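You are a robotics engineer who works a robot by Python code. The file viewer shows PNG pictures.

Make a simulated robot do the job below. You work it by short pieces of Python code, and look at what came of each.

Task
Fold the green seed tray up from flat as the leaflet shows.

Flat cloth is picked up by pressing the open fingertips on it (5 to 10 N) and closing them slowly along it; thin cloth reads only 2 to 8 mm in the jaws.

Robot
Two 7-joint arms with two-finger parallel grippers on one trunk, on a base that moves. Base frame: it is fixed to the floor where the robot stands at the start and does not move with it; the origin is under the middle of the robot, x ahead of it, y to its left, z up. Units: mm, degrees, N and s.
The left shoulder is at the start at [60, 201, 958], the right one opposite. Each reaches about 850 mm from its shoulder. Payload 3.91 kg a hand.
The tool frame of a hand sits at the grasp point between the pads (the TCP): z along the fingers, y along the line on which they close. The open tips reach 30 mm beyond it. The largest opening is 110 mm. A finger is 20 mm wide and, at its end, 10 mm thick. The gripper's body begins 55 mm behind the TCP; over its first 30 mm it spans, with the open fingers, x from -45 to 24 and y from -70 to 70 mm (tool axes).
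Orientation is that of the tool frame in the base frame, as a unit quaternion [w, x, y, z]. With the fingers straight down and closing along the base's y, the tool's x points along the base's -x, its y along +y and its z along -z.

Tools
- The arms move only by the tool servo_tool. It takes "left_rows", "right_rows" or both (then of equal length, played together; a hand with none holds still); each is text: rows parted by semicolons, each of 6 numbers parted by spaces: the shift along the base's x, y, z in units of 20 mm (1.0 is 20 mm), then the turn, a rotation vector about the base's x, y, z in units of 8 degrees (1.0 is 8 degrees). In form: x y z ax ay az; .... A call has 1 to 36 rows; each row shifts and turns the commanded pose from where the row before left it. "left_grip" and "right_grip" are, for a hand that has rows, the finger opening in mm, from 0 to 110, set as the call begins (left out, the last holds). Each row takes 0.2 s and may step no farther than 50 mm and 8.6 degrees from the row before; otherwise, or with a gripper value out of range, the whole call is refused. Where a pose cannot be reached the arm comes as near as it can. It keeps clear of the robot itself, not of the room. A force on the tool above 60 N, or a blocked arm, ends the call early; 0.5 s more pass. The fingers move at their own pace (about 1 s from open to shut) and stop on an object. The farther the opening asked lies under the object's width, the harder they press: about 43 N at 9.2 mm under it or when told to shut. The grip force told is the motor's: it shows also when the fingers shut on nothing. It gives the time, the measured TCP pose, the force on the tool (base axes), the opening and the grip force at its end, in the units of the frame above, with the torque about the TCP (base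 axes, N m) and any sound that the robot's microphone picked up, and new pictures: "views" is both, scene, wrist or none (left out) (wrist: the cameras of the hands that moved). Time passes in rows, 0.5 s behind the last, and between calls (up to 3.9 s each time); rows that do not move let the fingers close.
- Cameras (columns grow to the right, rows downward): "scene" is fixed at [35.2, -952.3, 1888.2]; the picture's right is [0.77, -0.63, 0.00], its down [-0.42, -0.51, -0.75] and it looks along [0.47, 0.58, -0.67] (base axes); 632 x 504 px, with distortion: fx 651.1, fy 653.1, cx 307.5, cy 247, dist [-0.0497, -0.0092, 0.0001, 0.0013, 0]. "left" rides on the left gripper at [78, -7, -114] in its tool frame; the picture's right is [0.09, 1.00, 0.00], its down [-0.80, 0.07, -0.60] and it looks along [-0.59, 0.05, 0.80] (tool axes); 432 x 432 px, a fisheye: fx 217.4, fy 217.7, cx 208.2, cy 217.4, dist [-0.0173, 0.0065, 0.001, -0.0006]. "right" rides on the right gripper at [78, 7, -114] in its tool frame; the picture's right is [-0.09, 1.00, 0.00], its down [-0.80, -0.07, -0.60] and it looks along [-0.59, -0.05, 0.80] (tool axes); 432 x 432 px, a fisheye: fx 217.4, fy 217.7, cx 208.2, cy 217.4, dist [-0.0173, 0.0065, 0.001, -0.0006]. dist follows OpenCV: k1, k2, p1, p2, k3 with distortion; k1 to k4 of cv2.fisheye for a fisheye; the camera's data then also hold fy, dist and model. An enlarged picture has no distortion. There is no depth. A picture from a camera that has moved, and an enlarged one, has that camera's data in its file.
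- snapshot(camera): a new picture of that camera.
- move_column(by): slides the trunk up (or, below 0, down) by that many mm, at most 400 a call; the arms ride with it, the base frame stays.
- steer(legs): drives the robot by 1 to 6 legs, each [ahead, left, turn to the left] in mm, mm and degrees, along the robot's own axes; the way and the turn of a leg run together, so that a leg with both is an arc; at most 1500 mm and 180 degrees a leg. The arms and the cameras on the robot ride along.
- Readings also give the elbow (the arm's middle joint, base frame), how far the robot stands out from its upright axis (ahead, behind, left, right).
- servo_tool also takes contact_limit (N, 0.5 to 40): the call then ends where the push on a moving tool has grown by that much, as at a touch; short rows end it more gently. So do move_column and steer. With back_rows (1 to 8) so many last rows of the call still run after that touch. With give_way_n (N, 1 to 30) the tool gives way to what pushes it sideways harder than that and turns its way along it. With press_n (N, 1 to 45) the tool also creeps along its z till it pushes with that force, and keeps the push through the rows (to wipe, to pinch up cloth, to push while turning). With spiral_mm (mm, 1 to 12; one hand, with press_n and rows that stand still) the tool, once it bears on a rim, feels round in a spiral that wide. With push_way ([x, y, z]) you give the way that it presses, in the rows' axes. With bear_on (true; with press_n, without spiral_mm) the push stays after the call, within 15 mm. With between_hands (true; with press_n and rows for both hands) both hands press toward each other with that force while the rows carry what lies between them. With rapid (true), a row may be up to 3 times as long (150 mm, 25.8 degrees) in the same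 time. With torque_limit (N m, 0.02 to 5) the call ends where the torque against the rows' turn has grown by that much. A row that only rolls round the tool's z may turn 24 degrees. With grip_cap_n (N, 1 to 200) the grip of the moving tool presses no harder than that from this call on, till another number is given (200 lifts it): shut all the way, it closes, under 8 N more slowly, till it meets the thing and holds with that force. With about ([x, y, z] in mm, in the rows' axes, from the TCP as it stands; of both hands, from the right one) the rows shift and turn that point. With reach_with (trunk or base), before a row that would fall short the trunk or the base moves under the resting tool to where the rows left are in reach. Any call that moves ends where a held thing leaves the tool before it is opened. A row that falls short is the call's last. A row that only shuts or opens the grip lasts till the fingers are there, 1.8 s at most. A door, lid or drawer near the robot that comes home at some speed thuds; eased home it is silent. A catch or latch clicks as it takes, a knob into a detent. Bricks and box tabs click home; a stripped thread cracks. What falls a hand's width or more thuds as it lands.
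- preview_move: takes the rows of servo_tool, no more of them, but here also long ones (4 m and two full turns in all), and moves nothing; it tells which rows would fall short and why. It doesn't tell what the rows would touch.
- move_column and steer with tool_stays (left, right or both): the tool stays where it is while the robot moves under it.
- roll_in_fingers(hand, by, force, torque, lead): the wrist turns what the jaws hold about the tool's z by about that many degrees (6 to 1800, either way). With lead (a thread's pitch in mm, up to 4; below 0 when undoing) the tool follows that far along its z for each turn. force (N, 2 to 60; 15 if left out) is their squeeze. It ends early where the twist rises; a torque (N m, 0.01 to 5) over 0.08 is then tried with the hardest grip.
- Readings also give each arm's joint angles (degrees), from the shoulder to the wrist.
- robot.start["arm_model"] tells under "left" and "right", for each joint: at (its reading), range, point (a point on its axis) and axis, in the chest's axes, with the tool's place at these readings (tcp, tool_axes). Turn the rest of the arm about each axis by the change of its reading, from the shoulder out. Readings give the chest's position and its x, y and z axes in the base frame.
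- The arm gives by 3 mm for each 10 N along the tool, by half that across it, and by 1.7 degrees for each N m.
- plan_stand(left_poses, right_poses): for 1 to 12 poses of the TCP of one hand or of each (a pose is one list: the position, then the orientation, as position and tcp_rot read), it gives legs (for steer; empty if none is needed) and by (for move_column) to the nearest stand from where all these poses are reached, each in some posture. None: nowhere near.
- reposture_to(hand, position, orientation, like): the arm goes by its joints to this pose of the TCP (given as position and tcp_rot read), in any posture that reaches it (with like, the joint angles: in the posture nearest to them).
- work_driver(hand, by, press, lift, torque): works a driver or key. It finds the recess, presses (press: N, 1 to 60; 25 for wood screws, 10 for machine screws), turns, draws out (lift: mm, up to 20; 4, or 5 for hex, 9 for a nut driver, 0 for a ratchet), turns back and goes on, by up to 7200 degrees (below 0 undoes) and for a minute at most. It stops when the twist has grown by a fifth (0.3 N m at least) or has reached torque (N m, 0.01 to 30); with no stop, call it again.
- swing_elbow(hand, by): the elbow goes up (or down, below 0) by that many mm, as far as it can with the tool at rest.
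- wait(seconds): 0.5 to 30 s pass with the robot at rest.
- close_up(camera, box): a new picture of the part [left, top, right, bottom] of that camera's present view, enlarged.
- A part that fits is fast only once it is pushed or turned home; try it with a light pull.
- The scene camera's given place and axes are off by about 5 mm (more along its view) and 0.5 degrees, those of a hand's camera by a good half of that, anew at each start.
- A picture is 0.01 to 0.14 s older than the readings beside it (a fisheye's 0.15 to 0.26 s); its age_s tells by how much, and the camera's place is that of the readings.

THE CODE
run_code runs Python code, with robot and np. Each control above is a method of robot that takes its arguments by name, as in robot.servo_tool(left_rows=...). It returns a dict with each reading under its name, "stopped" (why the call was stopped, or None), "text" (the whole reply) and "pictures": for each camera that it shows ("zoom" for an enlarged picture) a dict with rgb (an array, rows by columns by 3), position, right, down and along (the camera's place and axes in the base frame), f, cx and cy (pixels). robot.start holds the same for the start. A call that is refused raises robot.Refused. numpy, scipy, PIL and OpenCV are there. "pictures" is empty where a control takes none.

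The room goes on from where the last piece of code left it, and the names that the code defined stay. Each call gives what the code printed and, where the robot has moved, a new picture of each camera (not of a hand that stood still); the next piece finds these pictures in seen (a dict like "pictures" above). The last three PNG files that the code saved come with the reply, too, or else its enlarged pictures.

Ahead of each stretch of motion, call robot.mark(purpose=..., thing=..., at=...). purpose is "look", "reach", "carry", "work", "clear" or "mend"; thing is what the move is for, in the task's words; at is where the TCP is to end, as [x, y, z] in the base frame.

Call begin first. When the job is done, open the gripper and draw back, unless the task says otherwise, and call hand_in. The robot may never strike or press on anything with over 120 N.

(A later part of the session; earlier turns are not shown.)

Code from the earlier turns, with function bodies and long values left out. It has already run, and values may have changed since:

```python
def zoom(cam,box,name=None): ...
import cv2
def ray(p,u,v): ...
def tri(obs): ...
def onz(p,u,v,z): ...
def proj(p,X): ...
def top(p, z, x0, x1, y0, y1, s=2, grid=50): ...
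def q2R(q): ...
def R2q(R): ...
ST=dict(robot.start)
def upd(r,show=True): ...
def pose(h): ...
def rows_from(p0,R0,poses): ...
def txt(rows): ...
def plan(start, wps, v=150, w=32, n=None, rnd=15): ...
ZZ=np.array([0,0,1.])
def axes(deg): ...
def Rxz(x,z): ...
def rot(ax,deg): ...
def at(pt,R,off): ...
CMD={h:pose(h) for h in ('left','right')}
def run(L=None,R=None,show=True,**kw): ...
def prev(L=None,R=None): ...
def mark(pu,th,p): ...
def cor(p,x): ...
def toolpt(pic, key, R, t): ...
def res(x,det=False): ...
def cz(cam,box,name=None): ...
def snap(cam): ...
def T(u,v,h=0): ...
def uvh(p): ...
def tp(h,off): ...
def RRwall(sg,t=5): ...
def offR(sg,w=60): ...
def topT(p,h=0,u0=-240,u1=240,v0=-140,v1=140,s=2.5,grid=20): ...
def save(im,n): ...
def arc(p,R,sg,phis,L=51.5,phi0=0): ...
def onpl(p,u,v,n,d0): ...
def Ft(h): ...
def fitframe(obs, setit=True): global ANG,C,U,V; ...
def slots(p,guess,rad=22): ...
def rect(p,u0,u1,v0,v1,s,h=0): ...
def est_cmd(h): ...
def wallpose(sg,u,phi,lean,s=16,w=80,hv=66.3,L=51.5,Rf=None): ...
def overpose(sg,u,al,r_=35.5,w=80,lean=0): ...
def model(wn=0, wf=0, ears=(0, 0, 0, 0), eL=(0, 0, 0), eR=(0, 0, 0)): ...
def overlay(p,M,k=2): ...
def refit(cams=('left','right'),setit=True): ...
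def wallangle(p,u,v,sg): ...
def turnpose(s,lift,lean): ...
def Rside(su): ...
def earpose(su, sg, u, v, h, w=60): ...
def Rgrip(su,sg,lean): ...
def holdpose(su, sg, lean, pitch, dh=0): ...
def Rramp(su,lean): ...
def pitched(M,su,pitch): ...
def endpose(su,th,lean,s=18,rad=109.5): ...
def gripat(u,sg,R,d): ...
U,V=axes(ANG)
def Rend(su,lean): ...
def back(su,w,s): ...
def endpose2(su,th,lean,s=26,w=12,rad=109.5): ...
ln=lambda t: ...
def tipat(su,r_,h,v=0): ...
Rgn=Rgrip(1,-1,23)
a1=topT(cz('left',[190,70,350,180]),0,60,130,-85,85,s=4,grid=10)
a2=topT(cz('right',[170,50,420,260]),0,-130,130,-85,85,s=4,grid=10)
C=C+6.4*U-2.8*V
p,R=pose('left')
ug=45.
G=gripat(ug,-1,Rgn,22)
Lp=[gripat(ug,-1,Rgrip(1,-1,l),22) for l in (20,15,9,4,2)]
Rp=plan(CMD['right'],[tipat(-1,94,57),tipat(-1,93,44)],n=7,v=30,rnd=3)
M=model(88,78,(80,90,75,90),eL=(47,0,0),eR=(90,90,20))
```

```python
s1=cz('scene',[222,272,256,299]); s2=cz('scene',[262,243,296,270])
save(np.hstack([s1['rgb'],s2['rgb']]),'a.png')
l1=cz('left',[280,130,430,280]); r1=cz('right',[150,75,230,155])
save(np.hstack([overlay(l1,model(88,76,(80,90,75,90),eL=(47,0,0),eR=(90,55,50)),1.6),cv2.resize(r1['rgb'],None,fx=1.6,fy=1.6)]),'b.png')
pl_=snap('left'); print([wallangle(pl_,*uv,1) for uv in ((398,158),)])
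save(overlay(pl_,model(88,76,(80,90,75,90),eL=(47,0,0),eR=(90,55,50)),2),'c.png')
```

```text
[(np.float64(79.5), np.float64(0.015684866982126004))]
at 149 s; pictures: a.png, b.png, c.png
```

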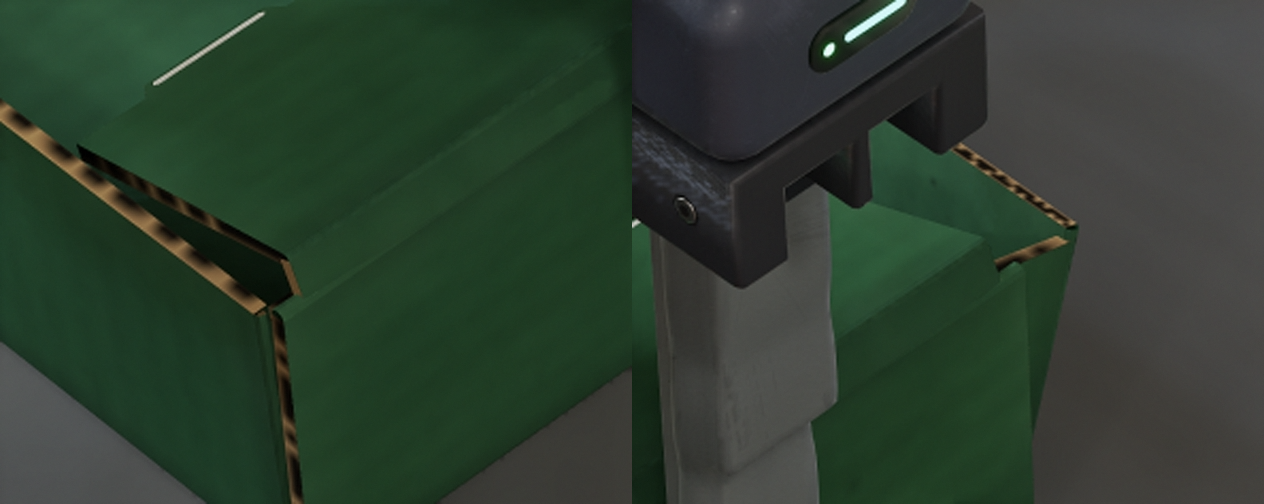

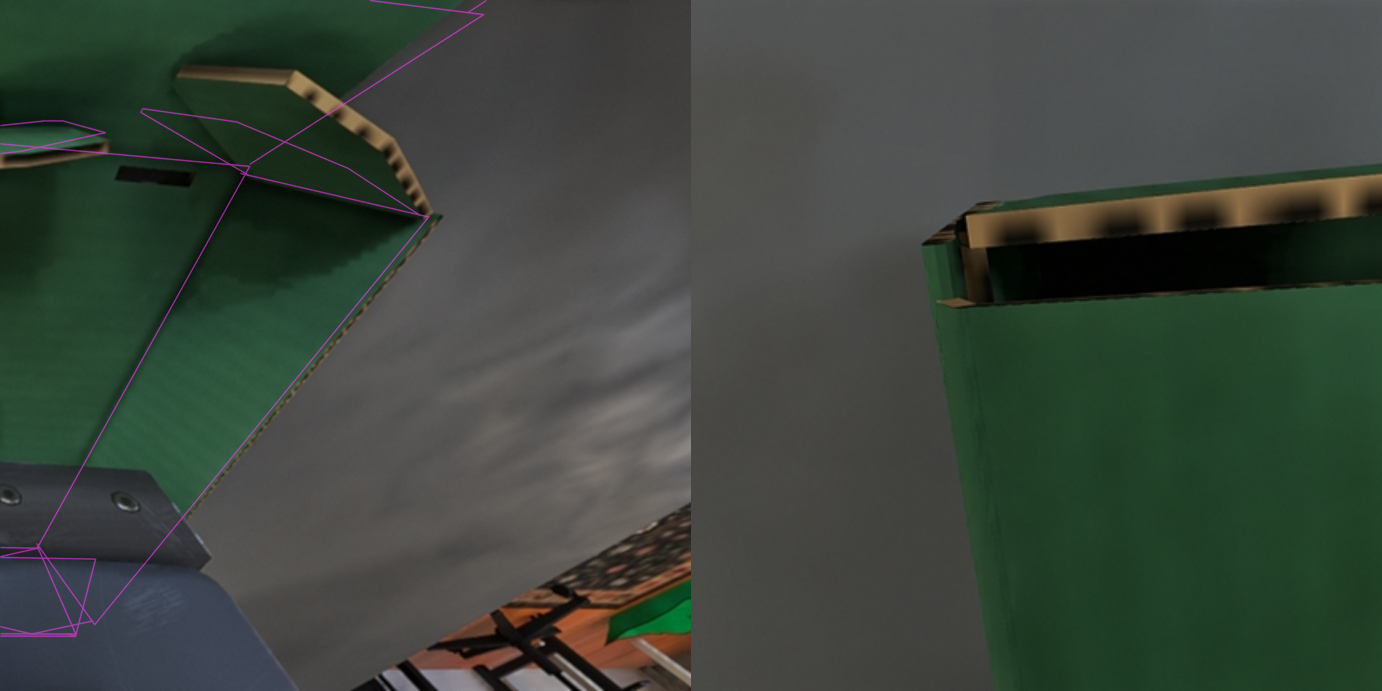

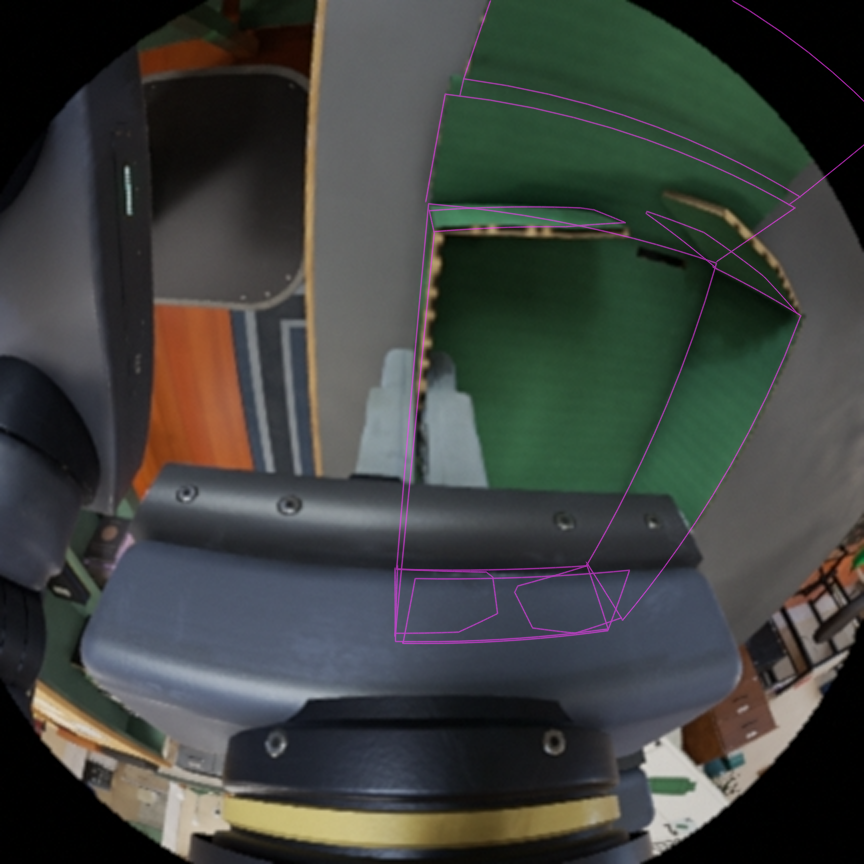

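```python
p,R=CMD['left']
Lp=[(p,R)]*2+plan((p,R),[(p+ZZ*44,R)],n=3)
mark('reach','left ears of the green seed tray',T(119,0,96))
r=run(Lp,left_grip=40,show=False)
Lp=plan(CMD['left'],[(T(119,0,67+30),Rside(1))],v=110)
r=run(Lp,left_grip=88); print(tp('left',[0,0,30]),Ft('left'),Ft('right'))
M=model(74,74,(65,90,58,90),eL=(47,0,0),eR=(90,30,75))
pl_=snap('left'); rz=cz('right',[290,70,432,260])
save(overlay(pl_,M,2),'a.png'); save(overlay(rz,M,2),'b.png'); sz=cz('scene',[150,185,300,315]); save(overlay(sz,M,1.6),'c.png')
```

```text
L [571.6, 93.0, 960.6] F [-0.8, -0.6, 0.5] w 87.9 0.1
R [596.6, -117.2, 938.3] F [0.1, 0.1, 3.2] w 43.8 0.2
  stopped: None | time: 152.1 | left joints allow a turn about the tool's z of: [160.0, -290.0]
   left off aim [-0.4  0.5  1.6] [ 0.2 -0.2 -0.3] elbow [327.3, 266.1, 1260.2] q [-16.9, 25.1, 10.5, 93.6, -23.7, 72.4, -48.4]
[119.6  -0.2  68.6] [-0.5 -0.9  0.5] [0.1 0.1 3.2]
at 152 s; pictures: scene, right, left, a.png, b.png, c.png
```

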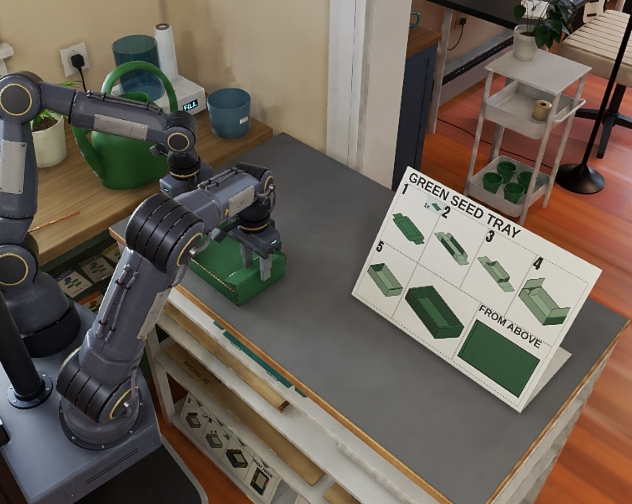

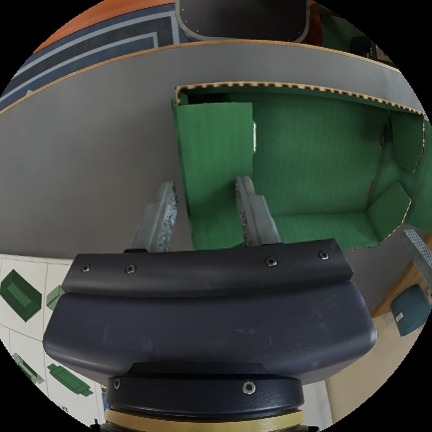

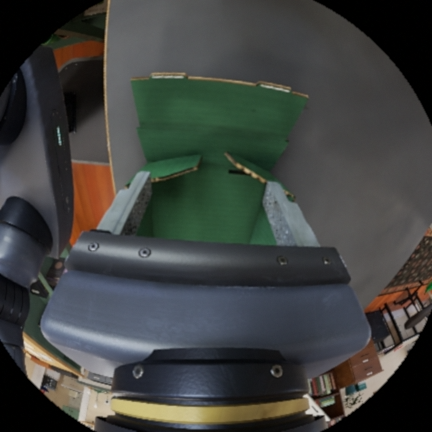

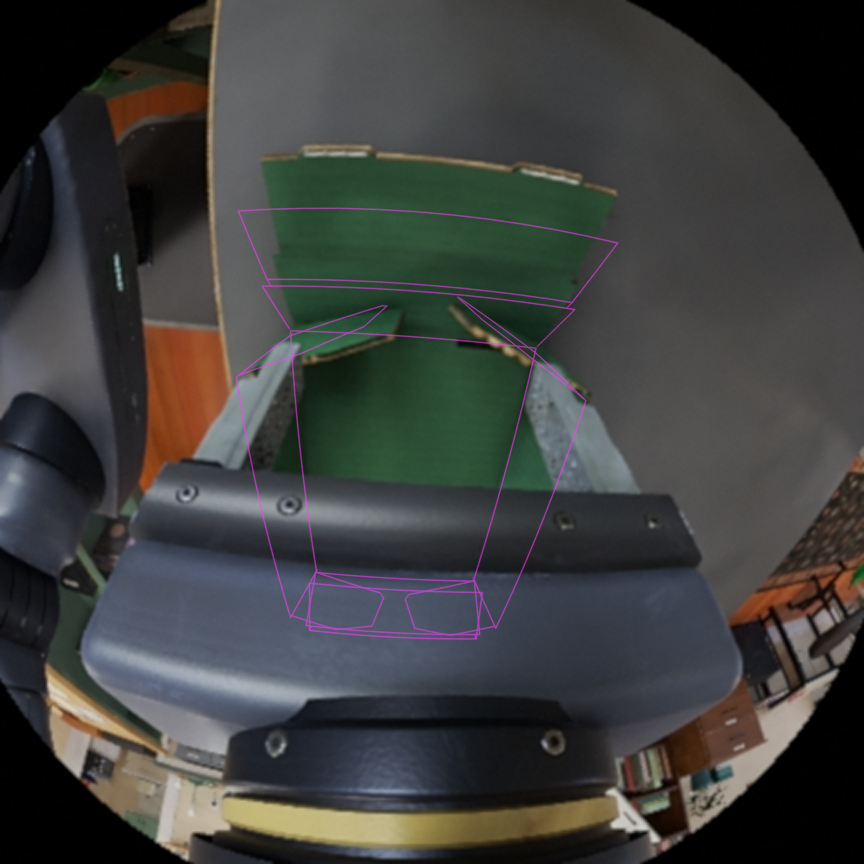

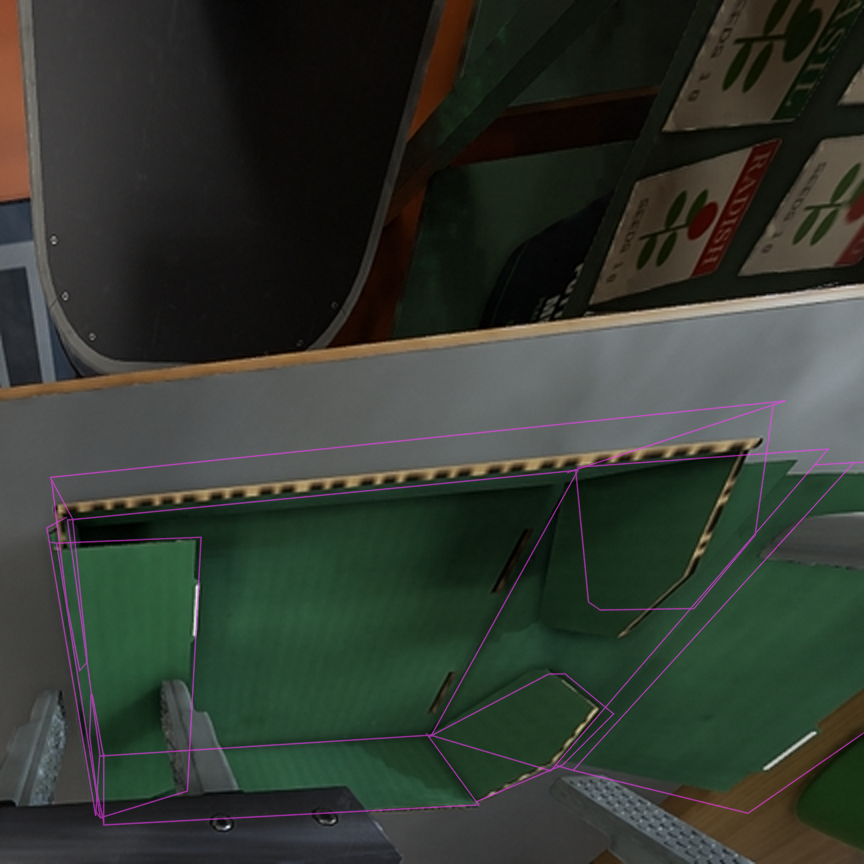

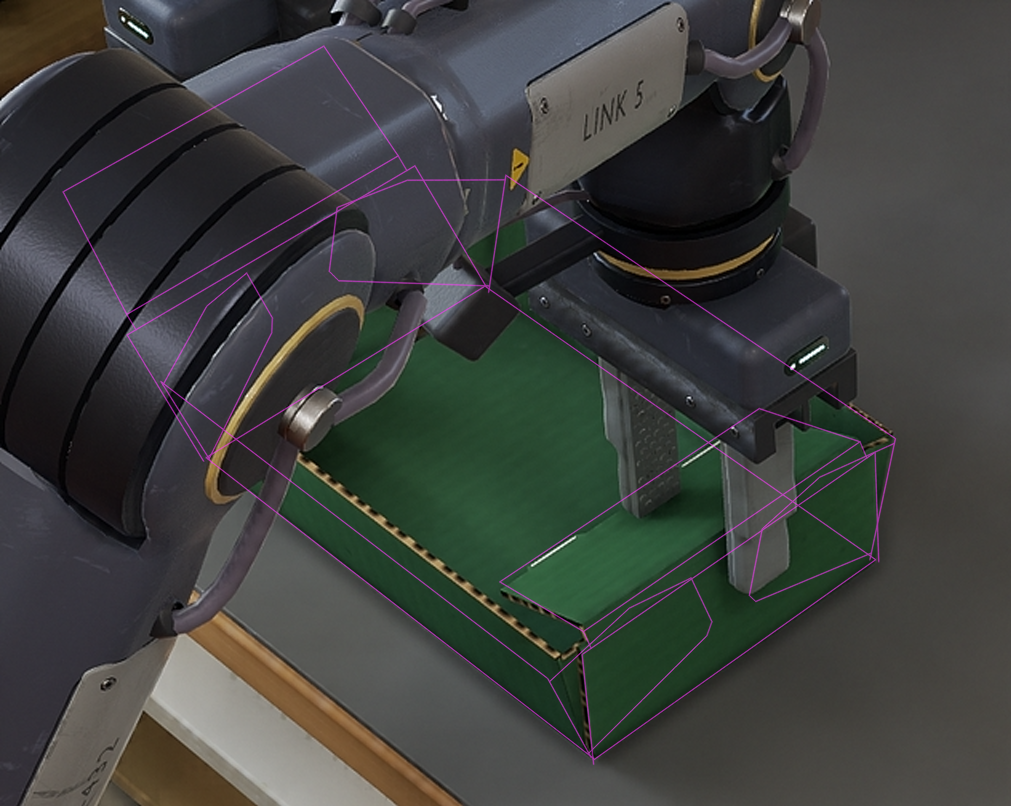

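```python
lz=cz('left',[110,130,320,230]); rz2=cz('right',[365,95,432,255])
M=model(82,73,(70,90,59,90),eL=(33,0,0),eR=(88,40,65))
save(overlay(lz,M,2.5),'a.png'); save(overlay(rz2,M,2.5),'b.png')
s1=cz('scene',[222,272,256,299]); s2=cz('scene',[262,243,296,270])
save(np.hstack([s1['rgb'],s2['rgb']]),'c.png')
```

```text
at 152 s; pictures: a.png, b.png, c.png
```

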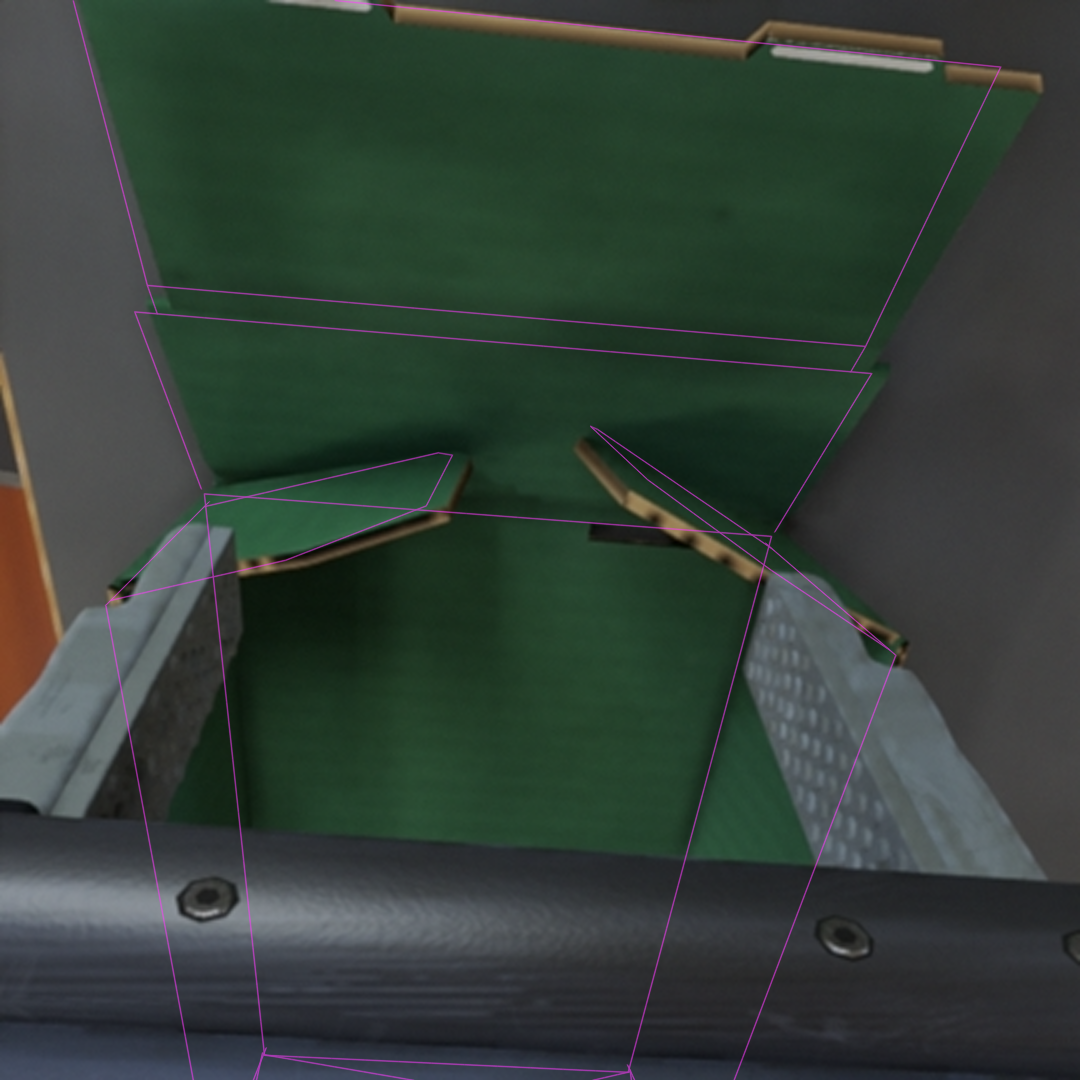

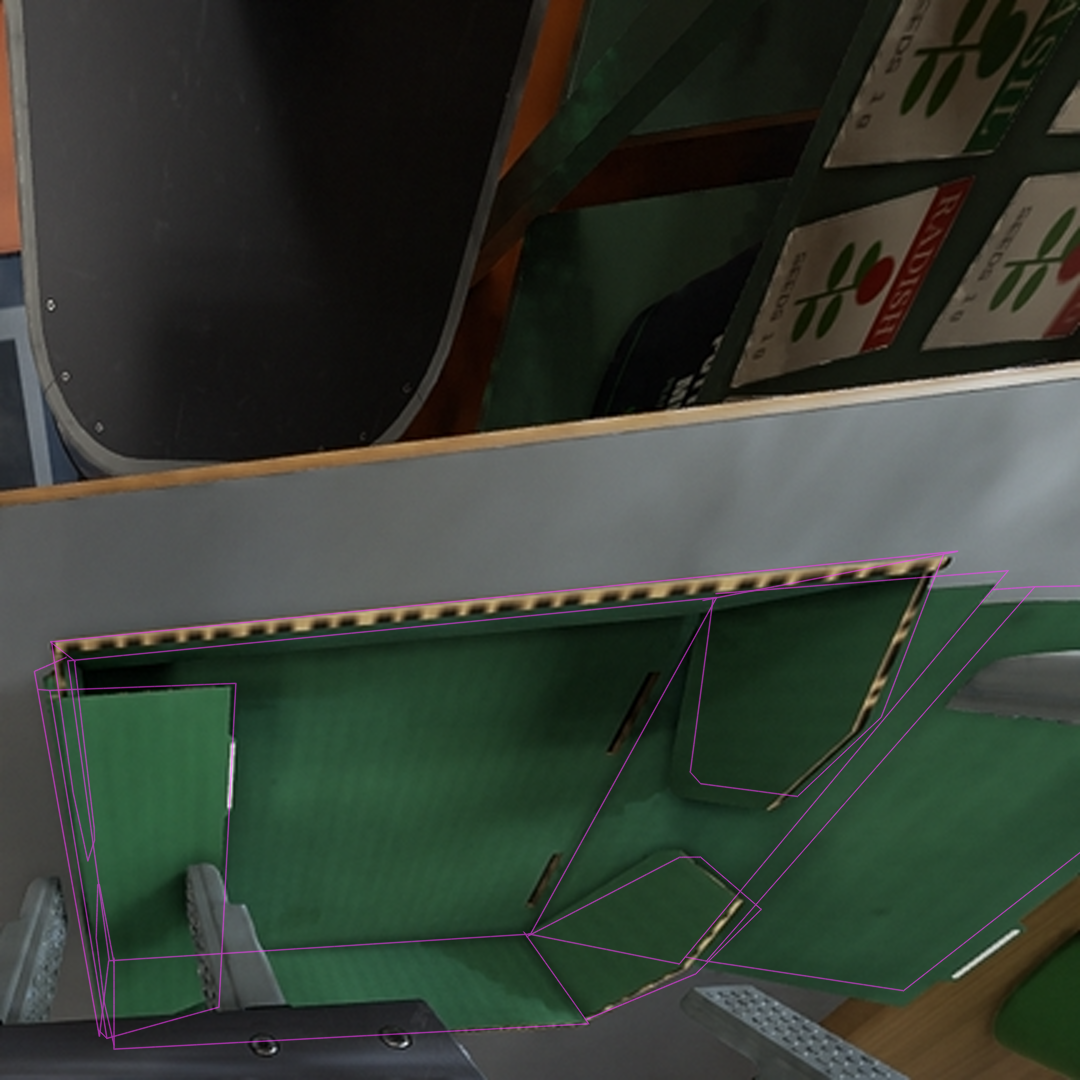

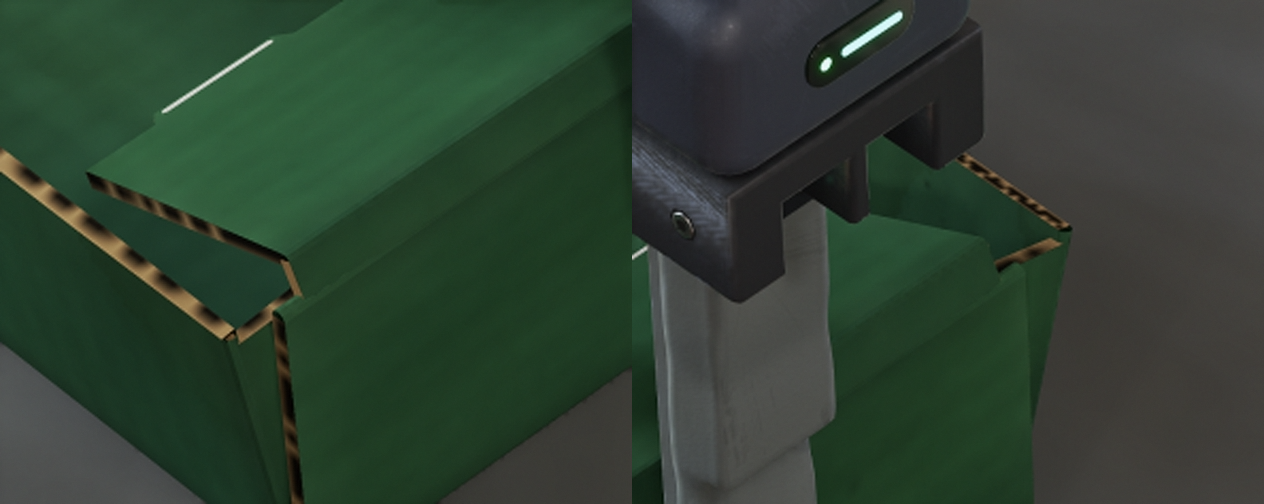

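```python
pn=uvh(tri([(lz,290/2.5,566/2.5),(rz2,857/2.5,731/2.5)])[0]); pf=uvh(tri([(lz,757/2.5,577/2.5),(rz2,685/2.5,967/2.5)])[0]); print(pn,pf,tp('left',[0,0,30]))
vc=(pn[1]+pf[1])/2; w0=round(pf[1]-pn[1]-5); print(vc,w0)
CMD['left']=(0.5*(pose('left')[0]+CMD['left'][0]),CMD['left'][1])
Re=rot(U,-2)*Rside(1); print(Re.apply([0,40,0]))
Lp=plan(CMD['left'],[at(T(116,vc,58),Re,[0,0,30]),at(T(116,vc,49),Re,[0,0,30])],n=6,v=25,rnd=2)
mark('work','left ears and long walls of the green seed tray',T(112,1,74))
r=run(Lp,left_grip=w0); print(tp('left',[0,0,30]),Ft('left'),ST['left_ft_torque'],Ft('right'))
M=model(82,75,(75,90,63,90),eL=(33,0,0),eR=(88,40,65))
save(overlay(cz('left',[110,130,320,230]),M,2),'a.png'); save(overlay(cz('right',[365,95,432,255]),M,2)[400:],'b.png')
```

```text
[115.8 -36.5  50.5] [121.4  48.7  51.8] [119.6  -0.2  68.6]
6.100000000000001 80
[39.75507054  4.19351962  1.39597987]
L [578.7, 90.7, 945.1] F [2.9, 2.0, 11.2] w 79.5 0.1
R [596.4, -117.2, 938.0] F [0.1, -0.2, 3.2] w 43.8 0.0
  stopped: None | time: 153.6 | left joints allow a turn about the tool's z of: [140.0, -290.0]
   left off aim [1.4 0.7 4.1] [ 0.1  0.1 -0.3] elbow [335.8, 264.9, 1258.9] q [-16.9, 26.4, 10.0, 94.9, -25.4, 68.6, -47.3]
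[116.5   7.5  53.1] [ 1.7  3.1 11.2] [0.03, 0.25, -0.08] [-0.2  0.1  3.2]
at 154 s; pictures: scene, left, a.png, b.png
```

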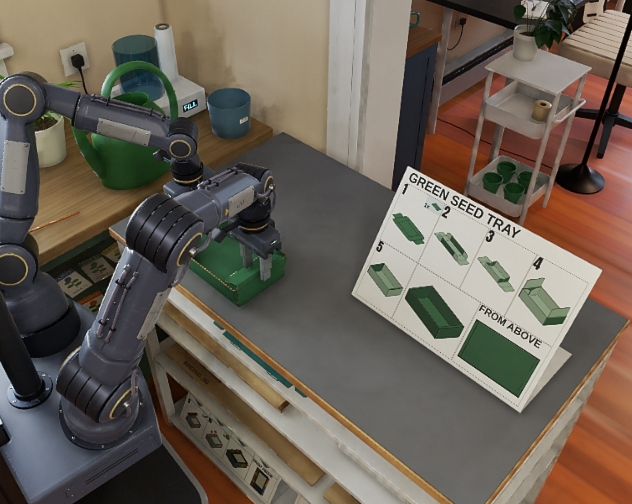

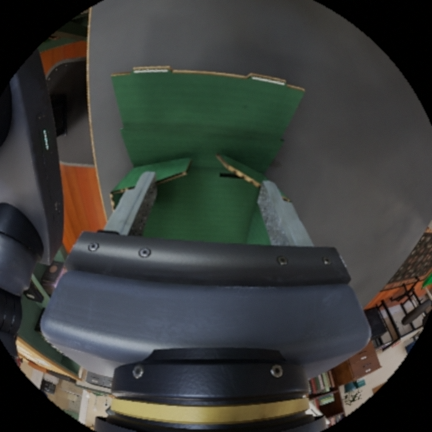

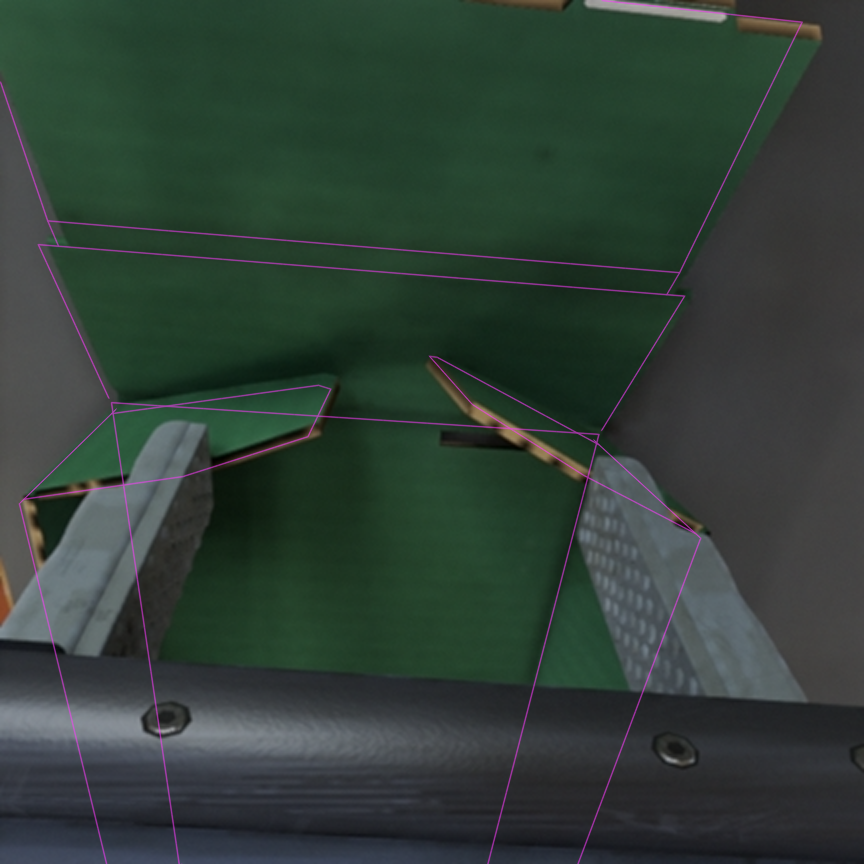

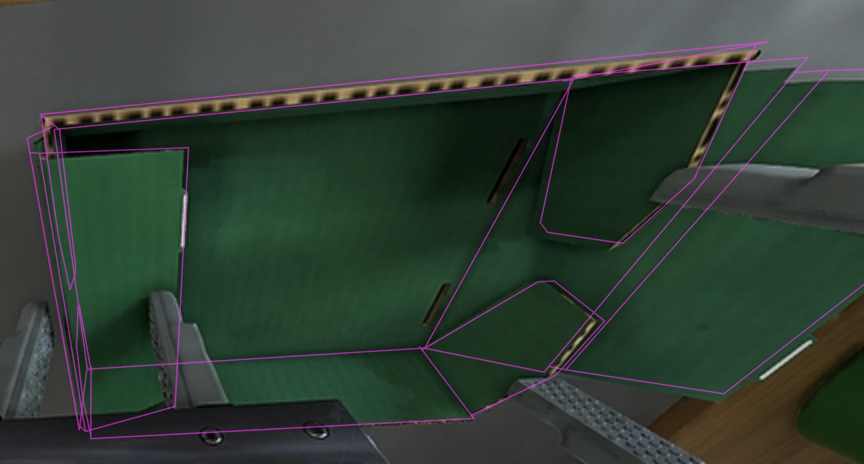

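```python
Re=Rside(1)
r=run(plan(CMD['left'],[at(T(115,vc-2,47.5),rot(U,-0.3)*Re,[0,0,30])],n=3),left_grip=70,show=False); print(tp('left',[0,0,30]),Ft('left'),ST['left_ft_torque'],ST['left_gripper_width'],ST['left_gripper_force'],Ft('right'))
pa=cz('left',[110,130,320,230])
r=run(plan(CMD['left'],[at(T(113.5,vc-4.5,45),Re,[0,0,30])],n=3),left_grip=60); print(tp('left',[0,0,30]),Ft('left'),ST['left_ft_torque'],Ft('right'))
M=model(87,86,(78,90,70,90),eL=(30,0,0),eR=(88,50,55))
save(np.hstack([overlay(pa,M,1.6),overlay(cz('left',[110,130,320,230]),M,1.6)]),'a.png'); save(overlay(cz('right',[365,95,432,255]),M,2)[400:],'b.png'); save(overlay(cz('scene',[215,230,315,315]),M,1.6),'c.png')
```

```text
[117.8   5.5  52.9] [0.9 0.6 8.7] [0.11, -0.17, 0.03] 70.3 0.1 [-0.5  0.3  1.8]
L [576.8, 88.9, 941.3] F [5.0, 2.8, 10.3] w 59.9 0.0
R [595.3, -116.9, 938.6] F [0.6, -0.4, 2.3] w 43.8 0.1
  stopped: None | time: 155.4 | left joints allow a turn about the tool's z of: [150.0, -290.0]
   left off aim [2.7 1.7 4.3] [ 0.5 -0.9 -0.3] elbow [339.5, 262.9, 1256.6] q [-17.1, 27.0, 10.0, 94.9, -25.0, 69.2, -47.0]
[115.1   4.9  49.3] [ 2.3  5.3 10.3] [0.08, 0.01, -0.06] [-0.5  0.6  2.3]
at 155 s; pictures: scene, left, a.png, b.png, c.png
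```

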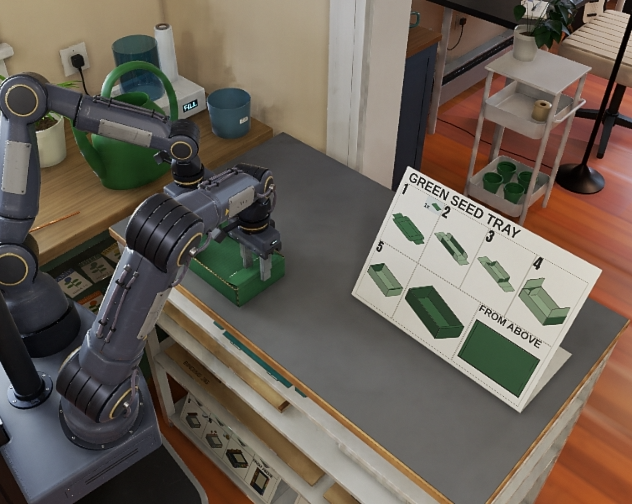

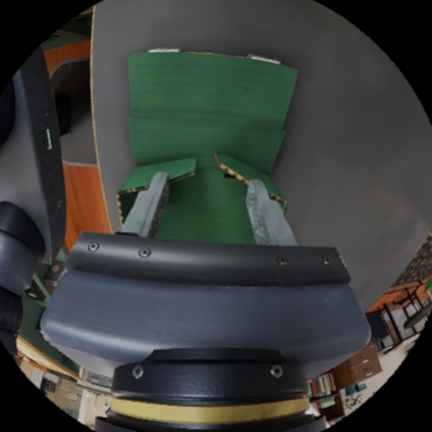

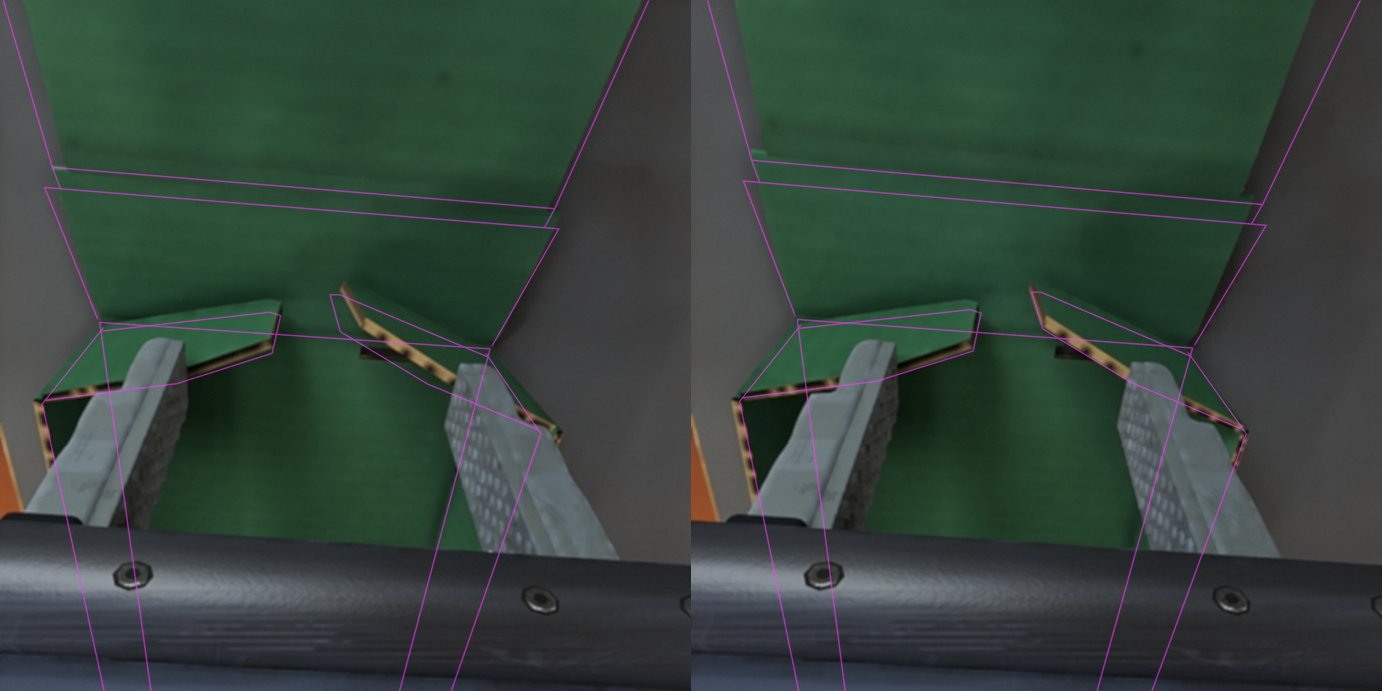

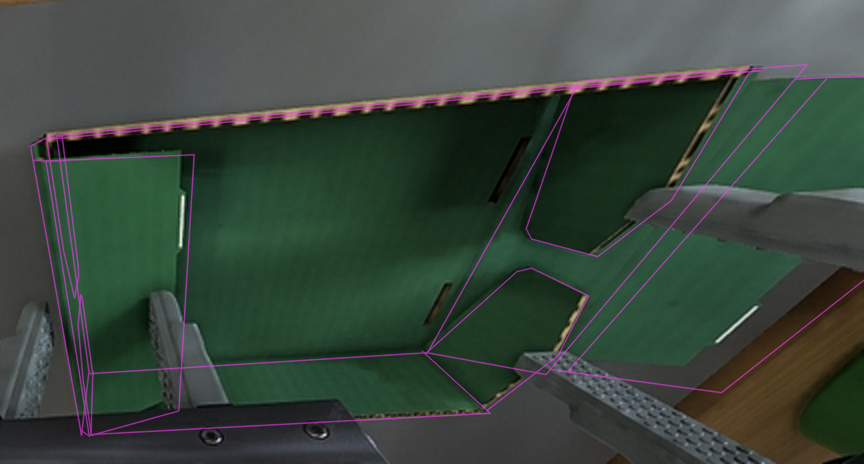

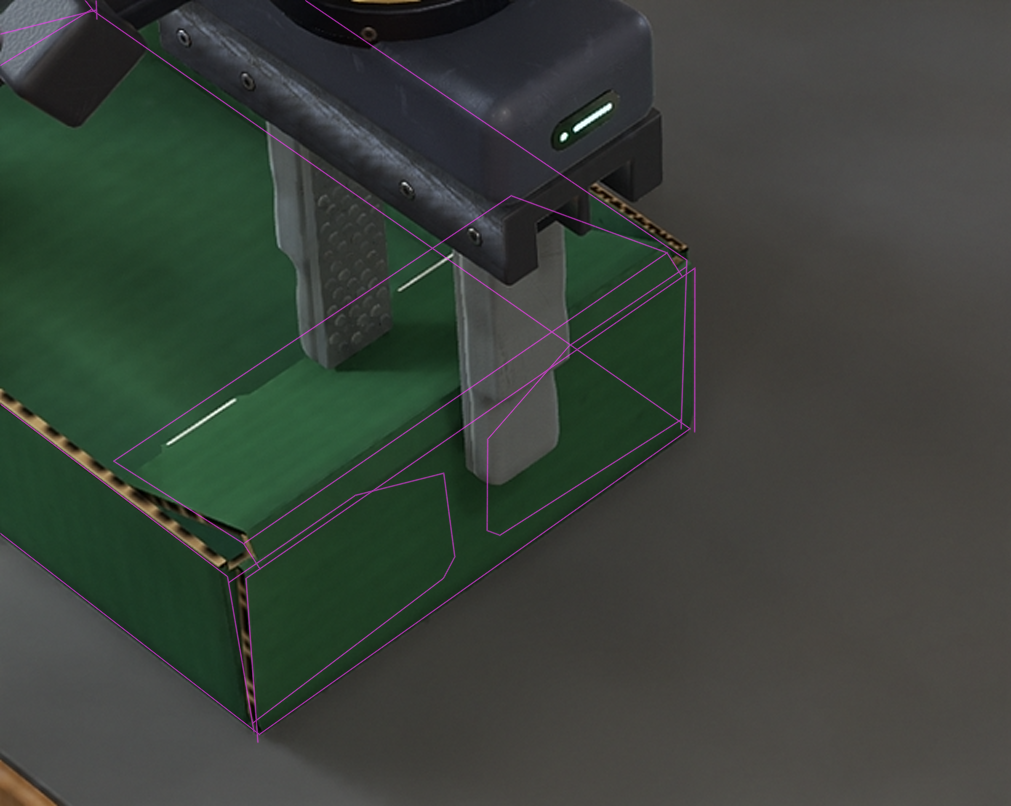

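```python
CMD['right']=(CMD['right'][0]+np.array([1.5,0.7,1.0]),CMD['right'][1])
mark('work','right inner wall of the green seed tray',tipat(-1,105,20)[0])
r=run(R=plan(CMD['right'],[tipat(-1,95,26,1)],n=6),right_grip=35,show=False); print(tp('right',[0,0,30]),Ft('right'),ST['right_gripper_force'],Ft('left'),r['stopped'])
pa=cz('right',[120,20,330,260]); sa=cz('scene',[215,240,305,315])
if np.linalg.norm(Ft('right'))<10:
    r=run(R=plan(CMD['right'],[tipat(-1,100.5,21,1)],n=3),right_grip=22); print(tp('right',[0,0,30]),Ft('right'),Ft('left'))
save(np.hstack([overlay(pa,[],1.6),overlay(cz('right',[120,20,330,260]),[],1.6)]),'a.png'); save(np.hstack([sa['rgb'],cz('scene',[215,240,305,315])['rgb']]),'c.png')
```

```text
[-94.6   0.9  25.2] [-0.8  0.4  1.8] 1.7 [ 3.2  4.5 10.8] None
L [575.6, 88.9, 941.9] F [2.0, 2.3, 11.3] w 59.9 0.0
R [596.1, -125.4, 912.2] F [-0.3, 2.3, 1.3] w 22.0 0.8
  stopped: None | time: 158.1 | right joints allow a turn about the tool's z of: [220.0, -220.0]
   right off aim [ 0.1  0.3 -0.8] [-0.2  0.1  0.3] elbow [345.1, -259.0, 1253.0] q [-16.2, 28.7, 1.8, 94.9, -22.4, 64.6, 22.7]
[-100.3    1.1   20.2] [ 2.3 -0.1  1.3] [ 2.1  2.2 11.3]
at 158 s; pictures: scene, right, a.png, c.png
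```

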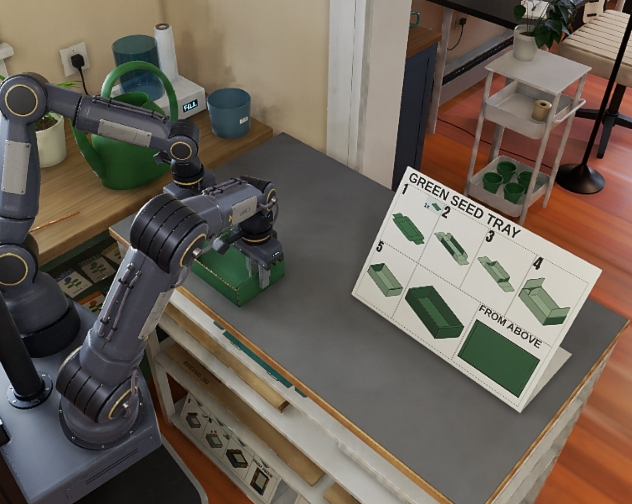

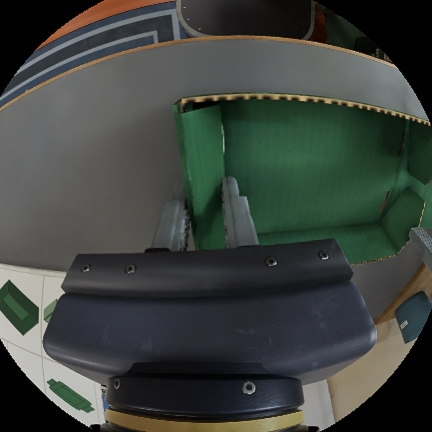

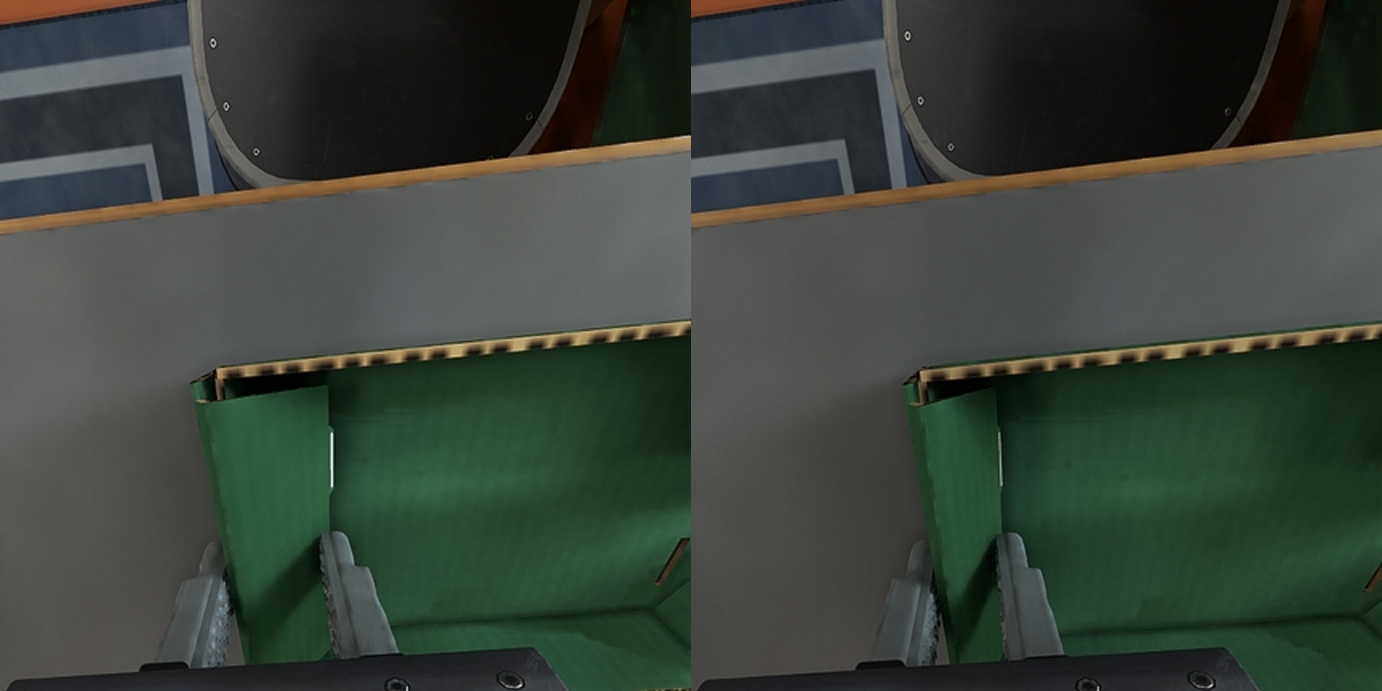

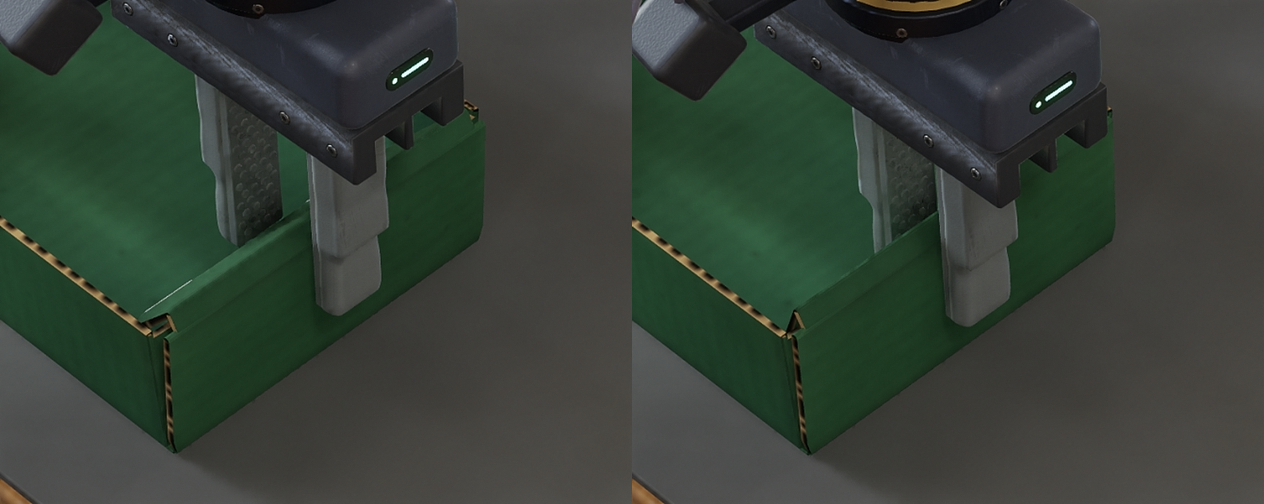

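```python
r=run(R=plan(CMD['right'],[tipat(-1,105,20,1)],n=3),right_grip=7); print(tp('right',[0,0,30]),Ft('right'),Ft('left'))
s1=cz('scene',[222,272,256,299]); r1=cz('right',[160,80,250,200])
r=run(R=plan(CMD['right'],[tipat(-1,105,14,1)],n=4)); print(tp('right',[0,0,30]),Ft('right'),Ft('left'))
save(np.hstack([s1['rgb'],cz('scene',[222,272,256,299])['rgb']]),'c.png'); save(np.hstack([overlay(r1,[],1.6),overlay(cz('right',[160,80,250,200]),[],1.6)]),'a.png')
```

```text
L [575.5, 88.7, 941.8] F [2.5, 2.0, 10.2] w 59.4 0.1
R [595.5, -127.9, 911.2] F [-0.5, 4.1, 1.4] w 11.1 20.7
  stopped: None | time: 158.9 | right joints allow a turn about the tool's z of: [220.0, -220.0]
   right off aim [-1.   2.3 -0.8] [-0.   0.1  0.3] elbow [347.0, -264.6, 1249.4] q [-15.6, 28.4, 1.7, 95.1, -22.1, 64.4, 21.9]
[-102.6    0.2   19.2] [ 4.1 -0.1  1.4] [ 1.7  2.7 10.2]
L [575.5, 88.6, 941.7] F [2.9, 1.3, 11.2] w 59.2 0.1
R [595.9, -130.1, 909.6] F [-2.9, -1.4, 11.6] w 8.8 10.3
  stopped: None | time: 160.5 | right joints allow a turn about the tool's z of: [220.0, -220.0]
   right off aim [-0.6  0.1  3.6] [-0.   0.1  0.3] elbow [346.2, -263.6, 1253.4] q [-15.4, 28.7, 1.6, 95.0, -22.3, 64.3, 21.9]
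[-104.9    0.4   17.6] [-1.1 -3.  11.6] [ 1.   3.  11.2]
at 161 s; pictures: scene, right, c.png, a.png
```

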